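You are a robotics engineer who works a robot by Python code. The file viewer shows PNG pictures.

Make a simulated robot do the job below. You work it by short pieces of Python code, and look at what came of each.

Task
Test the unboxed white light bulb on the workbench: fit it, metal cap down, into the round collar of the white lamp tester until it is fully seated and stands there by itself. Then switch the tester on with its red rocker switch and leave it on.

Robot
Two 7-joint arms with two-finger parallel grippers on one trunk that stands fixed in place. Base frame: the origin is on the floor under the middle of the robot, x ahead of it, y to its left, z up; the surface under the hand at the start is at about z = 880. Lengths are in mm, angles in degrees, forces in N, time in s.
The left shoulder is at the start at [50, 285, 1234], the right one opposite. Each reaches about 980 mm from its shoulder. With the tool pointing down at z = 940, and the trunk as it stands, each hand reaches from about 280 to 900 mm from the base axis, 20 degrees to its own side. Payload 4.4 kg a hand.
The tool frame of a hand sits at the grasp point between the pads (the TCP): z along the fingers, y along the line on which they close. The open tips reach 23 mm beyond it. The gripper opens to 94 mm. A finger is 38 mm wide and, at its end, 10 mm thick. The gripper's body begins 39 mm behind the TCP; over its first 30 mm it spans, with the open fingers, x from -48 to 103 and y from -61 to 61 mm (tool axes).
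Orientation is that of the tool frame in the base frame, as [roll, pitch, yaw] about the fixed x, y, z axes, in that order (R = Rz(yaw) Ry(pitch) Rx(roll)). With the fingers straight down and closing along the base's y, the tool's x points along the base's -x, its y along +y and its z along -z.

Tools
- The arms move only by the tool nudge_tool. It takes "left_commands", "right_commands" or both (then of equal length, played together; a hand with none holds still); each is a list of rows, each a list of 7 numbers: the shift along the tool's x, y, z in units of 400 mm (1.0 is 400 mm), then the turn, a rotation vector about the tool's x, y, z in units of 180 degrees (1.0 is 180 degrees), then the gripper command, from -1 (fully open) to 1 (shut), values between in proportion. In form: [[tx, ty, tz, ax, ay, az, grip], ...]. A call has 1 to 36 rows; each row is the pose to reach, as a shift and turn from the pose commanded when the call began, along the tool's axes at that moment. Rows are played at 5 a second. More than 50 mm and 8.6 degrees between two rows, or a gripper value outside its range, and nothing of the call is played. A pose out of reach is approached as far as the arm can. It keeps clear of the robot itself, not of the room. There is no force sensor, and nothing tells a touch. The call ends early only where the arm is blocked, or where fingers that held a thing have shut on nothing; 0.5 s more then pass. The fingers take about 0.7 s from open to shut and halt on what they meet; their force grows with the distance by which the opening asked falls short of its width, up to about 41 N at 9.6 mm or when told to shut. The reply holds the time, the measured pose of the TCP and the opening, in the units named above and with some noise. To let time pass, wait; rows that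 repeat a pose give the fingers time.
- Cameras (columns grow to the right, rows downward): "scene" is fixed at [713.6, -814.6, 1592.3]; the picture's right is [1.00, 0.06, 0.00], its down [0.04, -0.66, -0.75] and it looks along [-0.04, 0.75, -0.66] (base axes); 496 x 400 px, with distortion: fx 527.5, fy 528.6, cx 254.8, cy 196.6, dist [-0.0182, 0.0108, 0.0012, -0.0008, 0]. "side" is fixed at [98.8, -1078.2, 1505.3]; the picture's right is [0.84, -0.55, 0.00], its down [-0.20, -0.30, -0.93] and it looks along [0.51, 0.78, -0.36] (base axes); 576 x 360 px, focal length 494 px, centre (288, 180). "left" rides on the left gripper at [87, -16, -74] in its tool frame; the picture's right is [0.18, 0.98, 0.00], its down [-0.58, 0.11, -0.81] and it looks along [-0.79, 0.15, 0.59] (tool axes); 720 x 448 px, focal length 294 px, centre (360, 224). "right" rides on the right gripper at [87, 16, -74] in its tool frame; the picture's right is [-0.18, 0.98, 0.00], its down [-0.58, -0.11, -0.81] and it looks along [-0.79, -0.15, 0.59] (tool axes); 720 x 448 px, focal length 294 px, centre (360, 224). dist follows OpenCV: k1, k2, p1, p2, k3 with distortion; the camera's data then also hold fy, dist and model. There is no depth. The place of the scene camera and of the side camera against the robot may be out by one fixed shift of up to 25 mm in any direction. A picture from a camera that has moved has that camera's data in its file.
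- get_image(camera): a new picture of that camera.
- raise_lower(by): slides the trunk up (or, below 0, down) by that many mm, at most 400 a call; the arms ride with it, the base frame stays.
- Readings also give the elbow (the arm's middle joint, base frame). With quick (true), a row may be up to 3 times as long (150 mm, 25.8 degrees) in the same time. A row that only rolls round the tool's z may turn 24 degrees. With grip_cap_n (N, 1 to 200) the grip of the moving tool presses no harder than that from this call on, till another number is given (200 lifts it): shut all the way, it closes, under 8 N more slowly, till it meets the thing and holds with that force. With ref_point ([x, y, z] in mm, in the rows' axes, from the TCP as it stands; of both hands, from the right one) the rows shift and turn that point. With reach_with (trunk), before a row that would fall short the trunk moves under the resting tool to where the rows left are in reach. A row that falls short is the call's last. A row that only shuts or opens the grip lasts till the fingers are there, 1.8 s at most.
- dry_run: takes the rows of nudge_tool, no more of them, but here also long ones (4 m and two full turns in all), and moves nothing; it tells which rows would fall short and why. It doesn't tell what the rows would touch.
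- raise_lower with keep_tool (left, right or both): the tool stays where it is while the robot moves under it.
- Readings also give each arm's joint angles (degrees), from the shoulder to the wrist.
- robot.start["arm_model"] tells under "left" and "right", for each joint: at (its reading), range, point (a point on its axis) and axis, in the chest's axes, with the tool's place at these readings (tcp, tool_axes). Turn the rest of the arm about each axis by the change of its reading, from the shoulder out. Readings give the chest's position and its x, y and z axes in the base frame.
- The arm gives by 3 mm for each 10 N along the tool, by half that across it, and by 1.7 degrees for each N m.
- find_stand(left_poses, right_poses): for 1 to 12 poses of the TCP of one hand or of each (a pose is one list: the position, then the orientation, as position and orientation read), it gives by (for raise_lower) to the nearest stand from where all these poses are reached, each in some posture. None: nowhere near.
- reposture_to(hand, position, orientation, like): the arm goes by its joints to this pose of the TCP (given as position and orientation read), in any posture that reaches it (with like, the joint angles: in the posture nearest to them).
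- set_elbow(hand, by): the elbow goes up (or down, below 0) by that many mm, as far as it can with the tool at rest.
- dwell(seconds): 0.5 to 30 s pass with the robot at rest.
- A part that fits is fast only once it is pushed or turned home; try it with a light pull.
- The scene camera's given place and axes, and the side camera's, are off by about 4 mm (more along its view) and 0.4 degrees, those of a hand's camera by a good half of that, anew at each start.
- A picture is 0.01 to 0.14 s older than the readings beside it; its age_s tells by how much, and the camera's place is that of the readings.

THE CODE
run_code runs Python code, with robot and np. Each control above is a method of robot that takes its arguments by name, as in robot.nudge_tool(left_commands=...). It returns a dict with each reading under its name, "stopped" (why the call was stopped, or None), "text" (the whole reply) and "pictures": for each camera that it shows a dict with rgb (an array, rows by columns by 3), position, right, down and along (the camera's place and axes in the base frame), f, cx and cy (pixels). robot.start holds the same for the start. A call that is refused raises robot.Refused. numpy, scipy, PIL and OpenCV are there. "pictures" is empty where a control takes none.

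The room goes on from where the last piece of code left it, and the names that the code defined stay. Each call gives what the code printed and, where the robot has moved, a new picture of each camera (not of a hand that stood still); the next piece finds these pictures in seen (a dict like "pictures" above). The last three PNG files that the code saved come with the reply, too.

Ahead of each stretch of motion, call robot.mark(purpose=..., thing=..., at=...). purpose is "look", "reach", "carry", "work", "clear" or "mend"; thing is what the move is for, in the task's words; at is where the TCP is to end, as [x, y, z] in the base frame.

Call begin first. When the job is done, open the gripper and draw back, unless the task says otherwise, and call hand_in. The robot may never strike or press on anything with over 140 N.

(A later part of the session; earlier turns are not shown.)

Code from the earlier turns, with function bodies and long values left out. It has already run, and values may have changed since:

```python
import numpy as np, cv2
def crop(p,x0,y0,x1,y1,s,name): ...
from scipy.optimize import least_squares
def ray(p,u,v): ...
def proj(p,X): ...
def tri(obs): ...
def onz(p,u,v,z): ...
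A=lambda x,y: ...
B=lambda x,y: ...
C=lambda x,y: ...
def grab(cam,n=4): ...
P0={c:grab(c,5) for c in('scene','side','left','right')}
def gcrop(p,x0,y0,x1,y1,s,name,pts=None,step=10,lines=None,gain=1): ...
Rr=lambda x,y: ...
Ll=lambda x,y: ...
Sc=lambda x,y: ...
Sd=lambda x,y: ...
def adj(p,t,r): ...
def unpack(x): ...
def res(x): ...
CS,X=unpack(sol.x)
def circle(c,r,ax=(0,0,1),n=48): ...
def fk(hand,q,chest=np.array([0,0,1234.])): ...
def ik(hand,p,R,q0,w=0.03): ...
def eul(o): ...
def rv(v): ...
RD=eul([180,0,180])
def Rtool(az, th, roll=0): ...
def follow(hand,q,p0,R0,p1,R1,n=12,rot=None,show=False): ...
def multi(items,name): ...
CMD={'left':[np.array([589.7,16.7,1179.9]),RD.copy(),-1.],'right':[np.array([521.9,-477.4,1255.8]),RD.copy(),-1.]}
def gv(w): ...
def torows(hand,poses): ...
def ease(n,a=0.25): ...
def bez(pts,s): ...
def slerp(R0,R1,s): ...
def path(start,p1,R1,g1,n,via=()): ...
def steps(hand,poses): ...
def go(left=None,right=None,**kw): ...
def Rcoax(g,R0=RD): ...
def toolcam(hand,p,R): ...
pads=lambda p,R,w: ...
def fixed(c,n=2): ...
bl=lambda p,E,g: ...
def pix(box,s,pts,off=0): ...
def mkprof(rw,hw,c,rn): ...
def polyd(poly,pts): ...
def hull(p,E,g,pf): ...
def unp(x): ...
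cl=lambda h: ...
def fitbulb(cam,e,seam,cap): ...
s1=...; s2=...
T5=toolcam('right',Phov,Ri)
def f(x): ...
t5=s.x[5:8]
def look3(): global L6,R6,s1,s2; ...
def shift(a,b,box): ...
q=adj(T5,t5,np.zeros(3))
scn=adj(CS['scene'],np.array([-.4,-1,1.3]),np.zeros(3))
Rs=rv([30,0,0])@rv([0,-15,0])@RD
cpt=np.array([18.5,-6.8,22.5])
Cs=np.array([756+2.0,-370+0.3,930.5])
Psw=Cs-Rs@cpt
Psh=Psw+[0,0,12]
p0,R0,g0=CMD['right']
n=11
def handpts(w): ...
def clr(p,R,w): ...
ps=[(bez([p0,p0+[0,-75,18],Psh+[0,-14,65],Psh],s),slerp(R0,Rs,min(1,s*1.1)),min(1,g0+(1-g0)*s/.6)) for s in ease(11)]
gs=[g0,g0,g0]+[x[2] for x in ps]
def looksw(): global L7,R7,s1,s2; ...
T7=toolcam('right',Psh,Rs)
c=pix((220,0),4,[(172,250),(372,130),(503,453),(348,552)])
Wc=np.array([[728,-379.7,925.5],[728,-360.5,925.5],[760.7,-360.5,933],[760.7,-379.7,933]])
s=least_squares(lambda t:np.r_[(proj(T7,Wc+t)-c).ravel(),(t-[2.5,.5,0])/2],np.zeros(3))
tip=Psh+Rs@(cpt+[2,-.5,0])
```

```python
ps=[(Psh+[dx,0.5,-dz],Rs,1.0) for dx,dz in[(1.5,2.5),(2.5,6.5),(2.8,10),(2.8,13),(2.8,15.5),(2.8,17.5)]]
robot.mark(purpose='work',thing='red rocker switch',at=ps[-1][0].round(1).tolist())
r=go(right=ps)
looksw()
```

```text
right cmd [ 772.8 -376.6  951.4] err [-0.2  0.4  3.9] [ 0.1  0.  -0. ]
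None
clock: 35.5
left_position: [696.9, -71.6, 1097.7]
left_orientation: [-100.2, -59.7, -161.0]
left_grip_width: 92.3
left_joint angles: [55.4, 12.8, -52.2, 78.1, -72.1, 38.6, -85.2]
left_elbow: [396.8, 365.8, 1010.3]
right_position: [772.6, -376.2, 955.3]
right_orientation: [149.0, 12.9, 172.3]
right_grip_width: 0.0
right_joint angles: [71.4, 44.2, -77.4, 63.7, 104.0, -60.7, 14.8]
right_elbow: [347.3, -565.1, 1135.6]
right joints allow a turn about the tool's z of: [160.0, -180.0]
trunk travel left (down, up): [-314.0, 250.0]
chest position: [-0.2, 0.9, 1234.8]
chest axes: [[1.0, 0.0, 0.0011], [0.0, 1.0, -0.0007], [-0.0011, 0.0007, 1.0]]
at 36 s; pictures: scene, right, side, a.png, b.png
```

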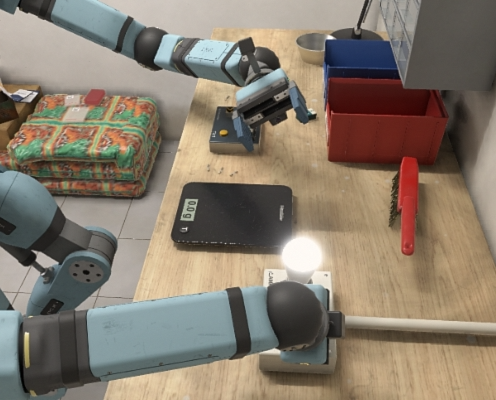

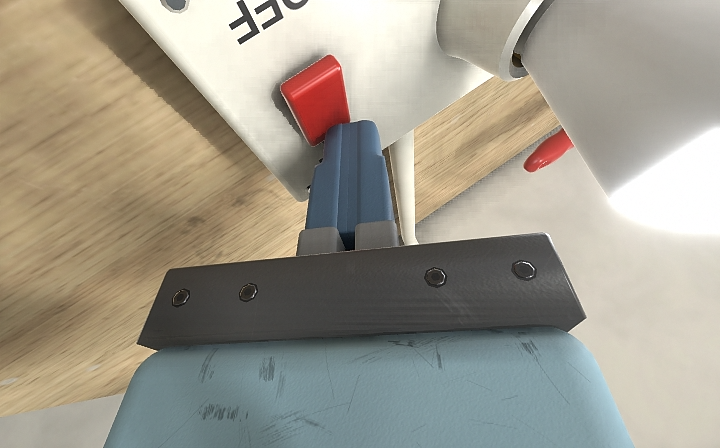

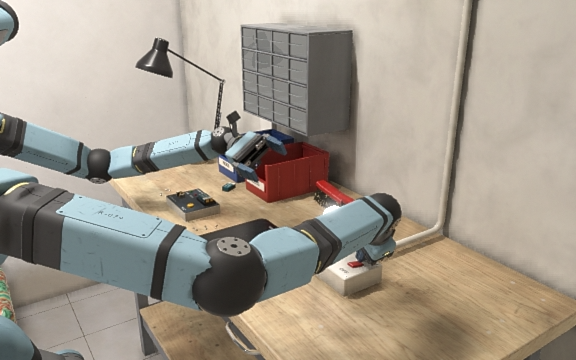

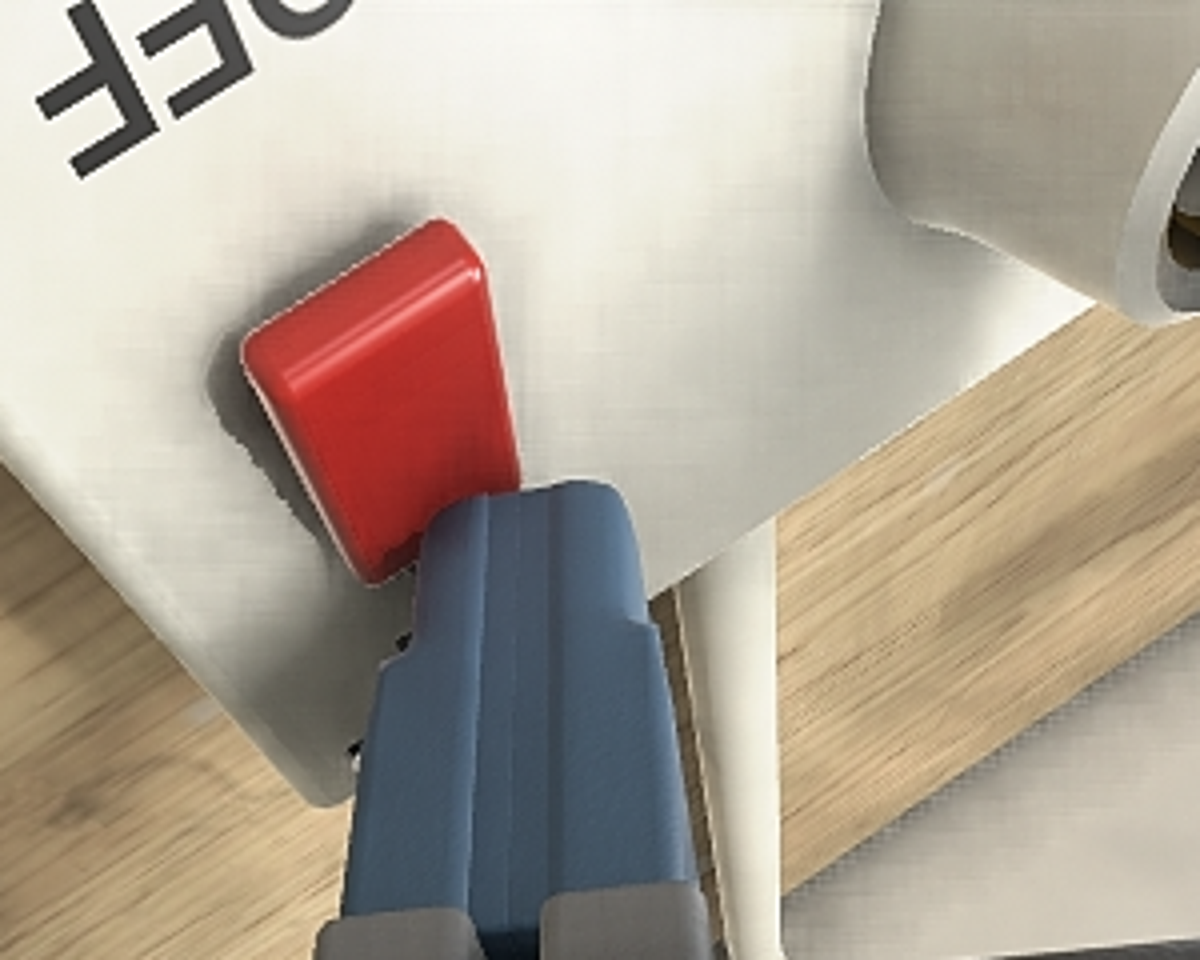

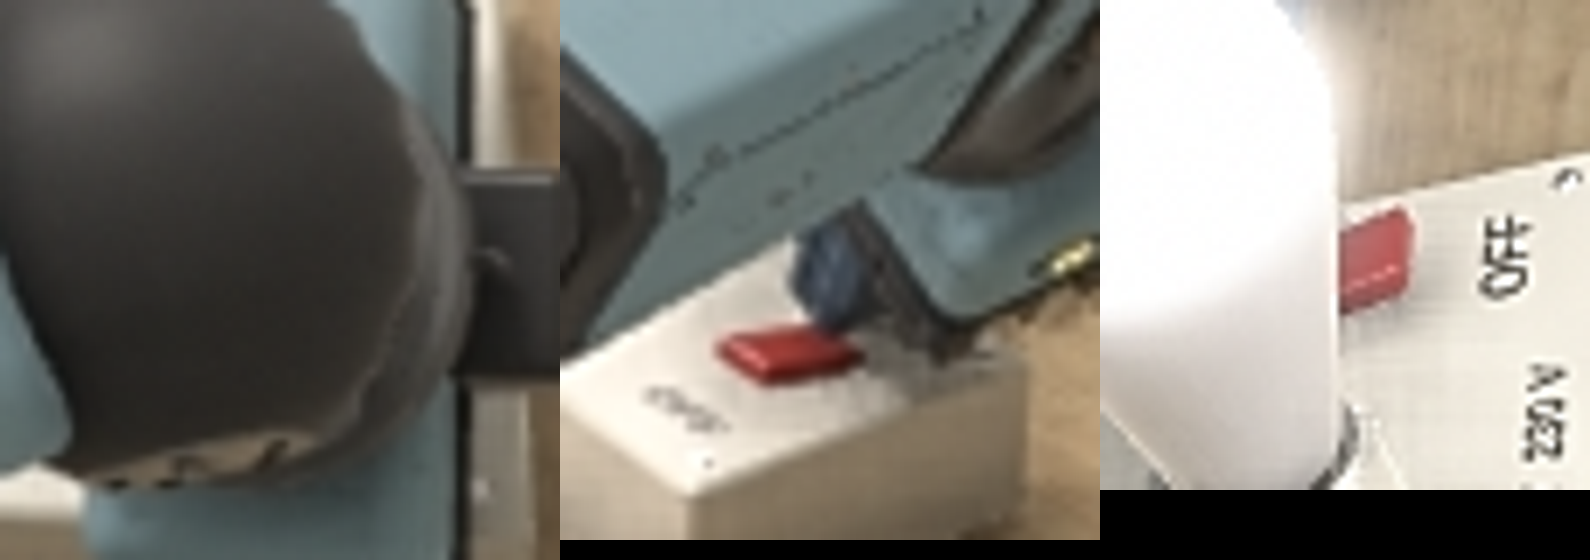

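```python
p0,R0,_=CMD['right'];Pend=p0+[-65,-90,150]
ps=[(bez([p0,p0+[0,-12,55],Pend],s),R0,1-2*max(0,(s-.3)/.7)) for s in ease(9)]
ps=[(p,R,float(np.clip(g_,-1,1))) for p,R,g_ in ps]
print([clr(p,R,47*(1-g_)) for p,R,g_ in ps],steps('right',ps))
robot.mark(purpose='clear',thing='red rocker switch',at=Pend.round(1).tolist())
r=go(right=ps,grip_cap_n=200)
s1=fixed('scene',2);s2=fixed('side',2);L8=grab('left',1)
multi([(P0['scene'],(140,20,496,400),2,None),(s1,(140,20,496,400),2,None)],'a.png')
multi([(L8,(300,20,480,200),4,None),(s2,(280,180,400,300),6,None)],'b.png')
```

```text
[24, 31, 47, 49, 54, 71, 97, 121, 131] (np.float64(33.4), np.float64(0.0))
right cmd [ 707.8 -466.6 1101.4] err [0.2 0.8 0.3] [-0.1 -0.1  0.1]
None
clock: 37.8
left_position: [697.8, -72.4, 1095.5]
left_orientation: [-100.3, -59.8, -160.9]
left_grip_width: 92.3
left_joint angles: [55.4, 12.8, -52.2, 78.1, -72.1, 38.6, -85.2]
left_elbow: [394.4, 359.7, 1008.9]
right_position: [708.0, -465.8, 1101.7]
right_orientation: [149.2, 13.1, 172.5]
right_grip_width: 93.8
right_joint angles: [80.2, 59.4, -74.7, 76.6, 107.6, -72.5, 17.5]
right_elbow: [278.1, -637.0, 1199.6]
right joints allow a turn about the tool's z of: [160.0, -190.0]
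trunk travel left (down, up): [-314.0, 250.0]
chest position: [0.1, 0.1, 1233.7]
chest axes: [[1.0, -0.0001, -0.0001], [0.0001, 1.0, -0.0001], [0.0001, 0.0001, 1.0]]
at 38 s; pictures: scene, right, side, a.png, b.png
```

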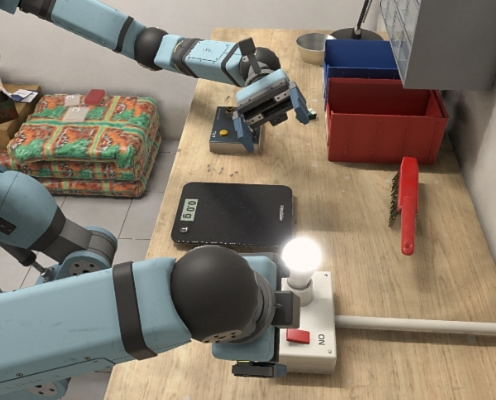

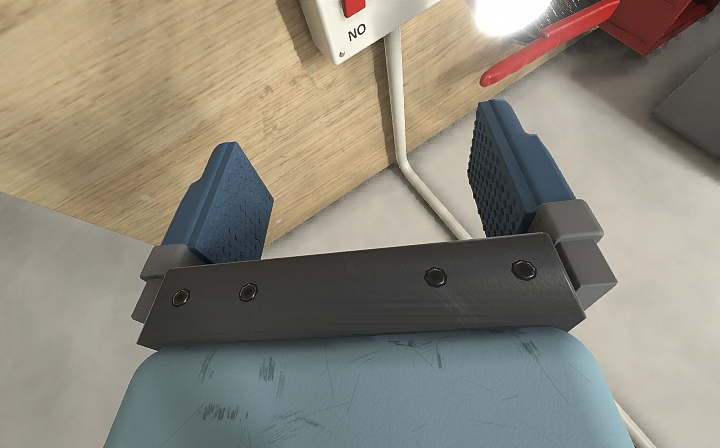

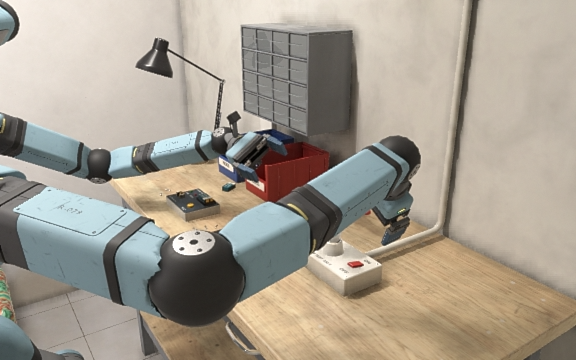

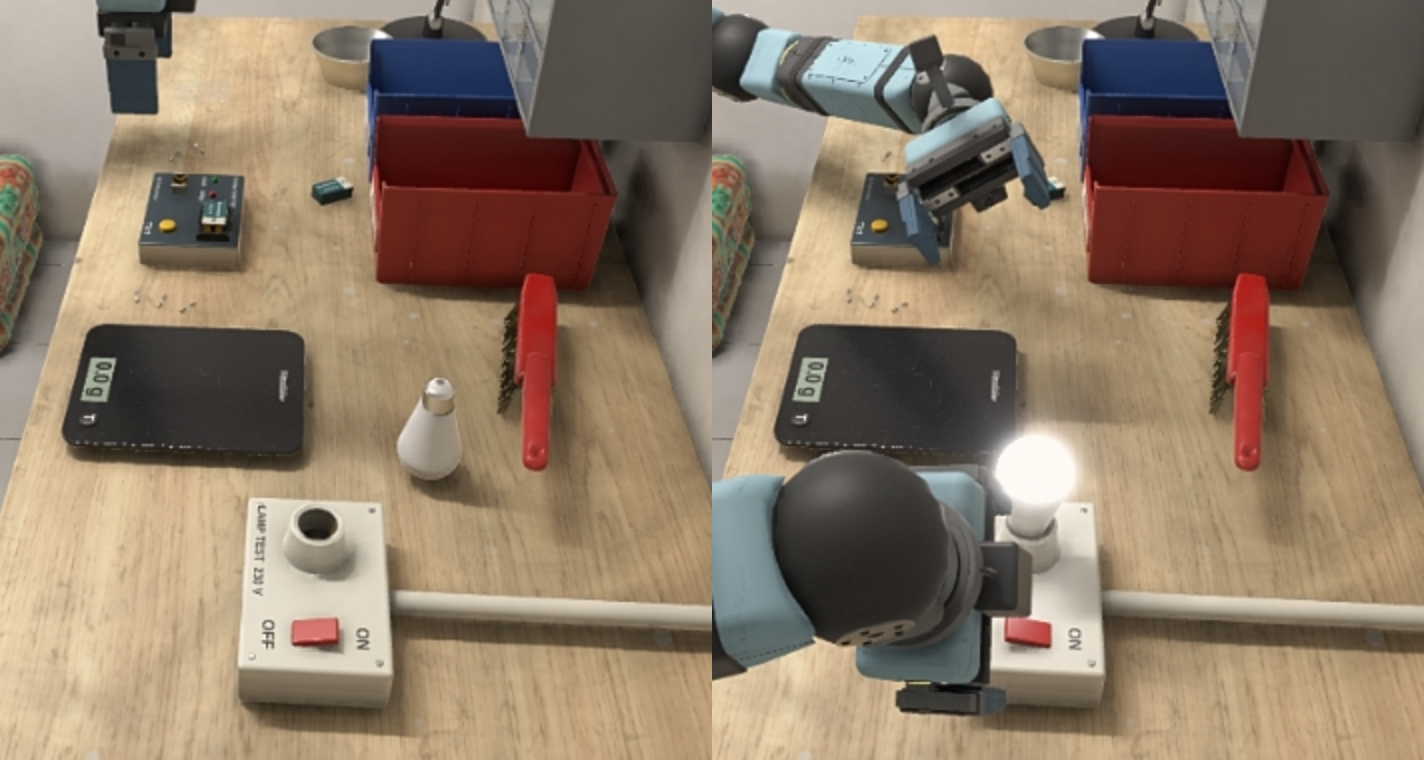

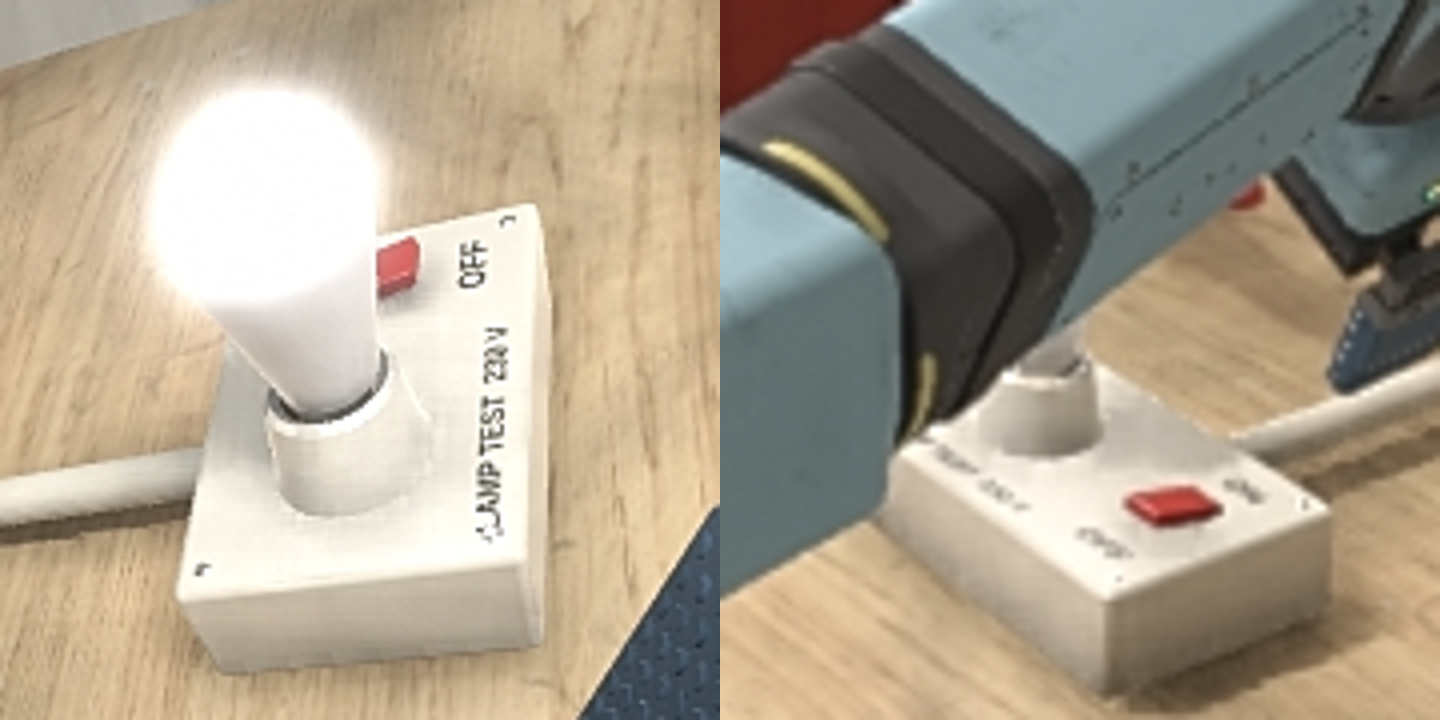

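Request:
hand_in()

```text
Handed in.
```

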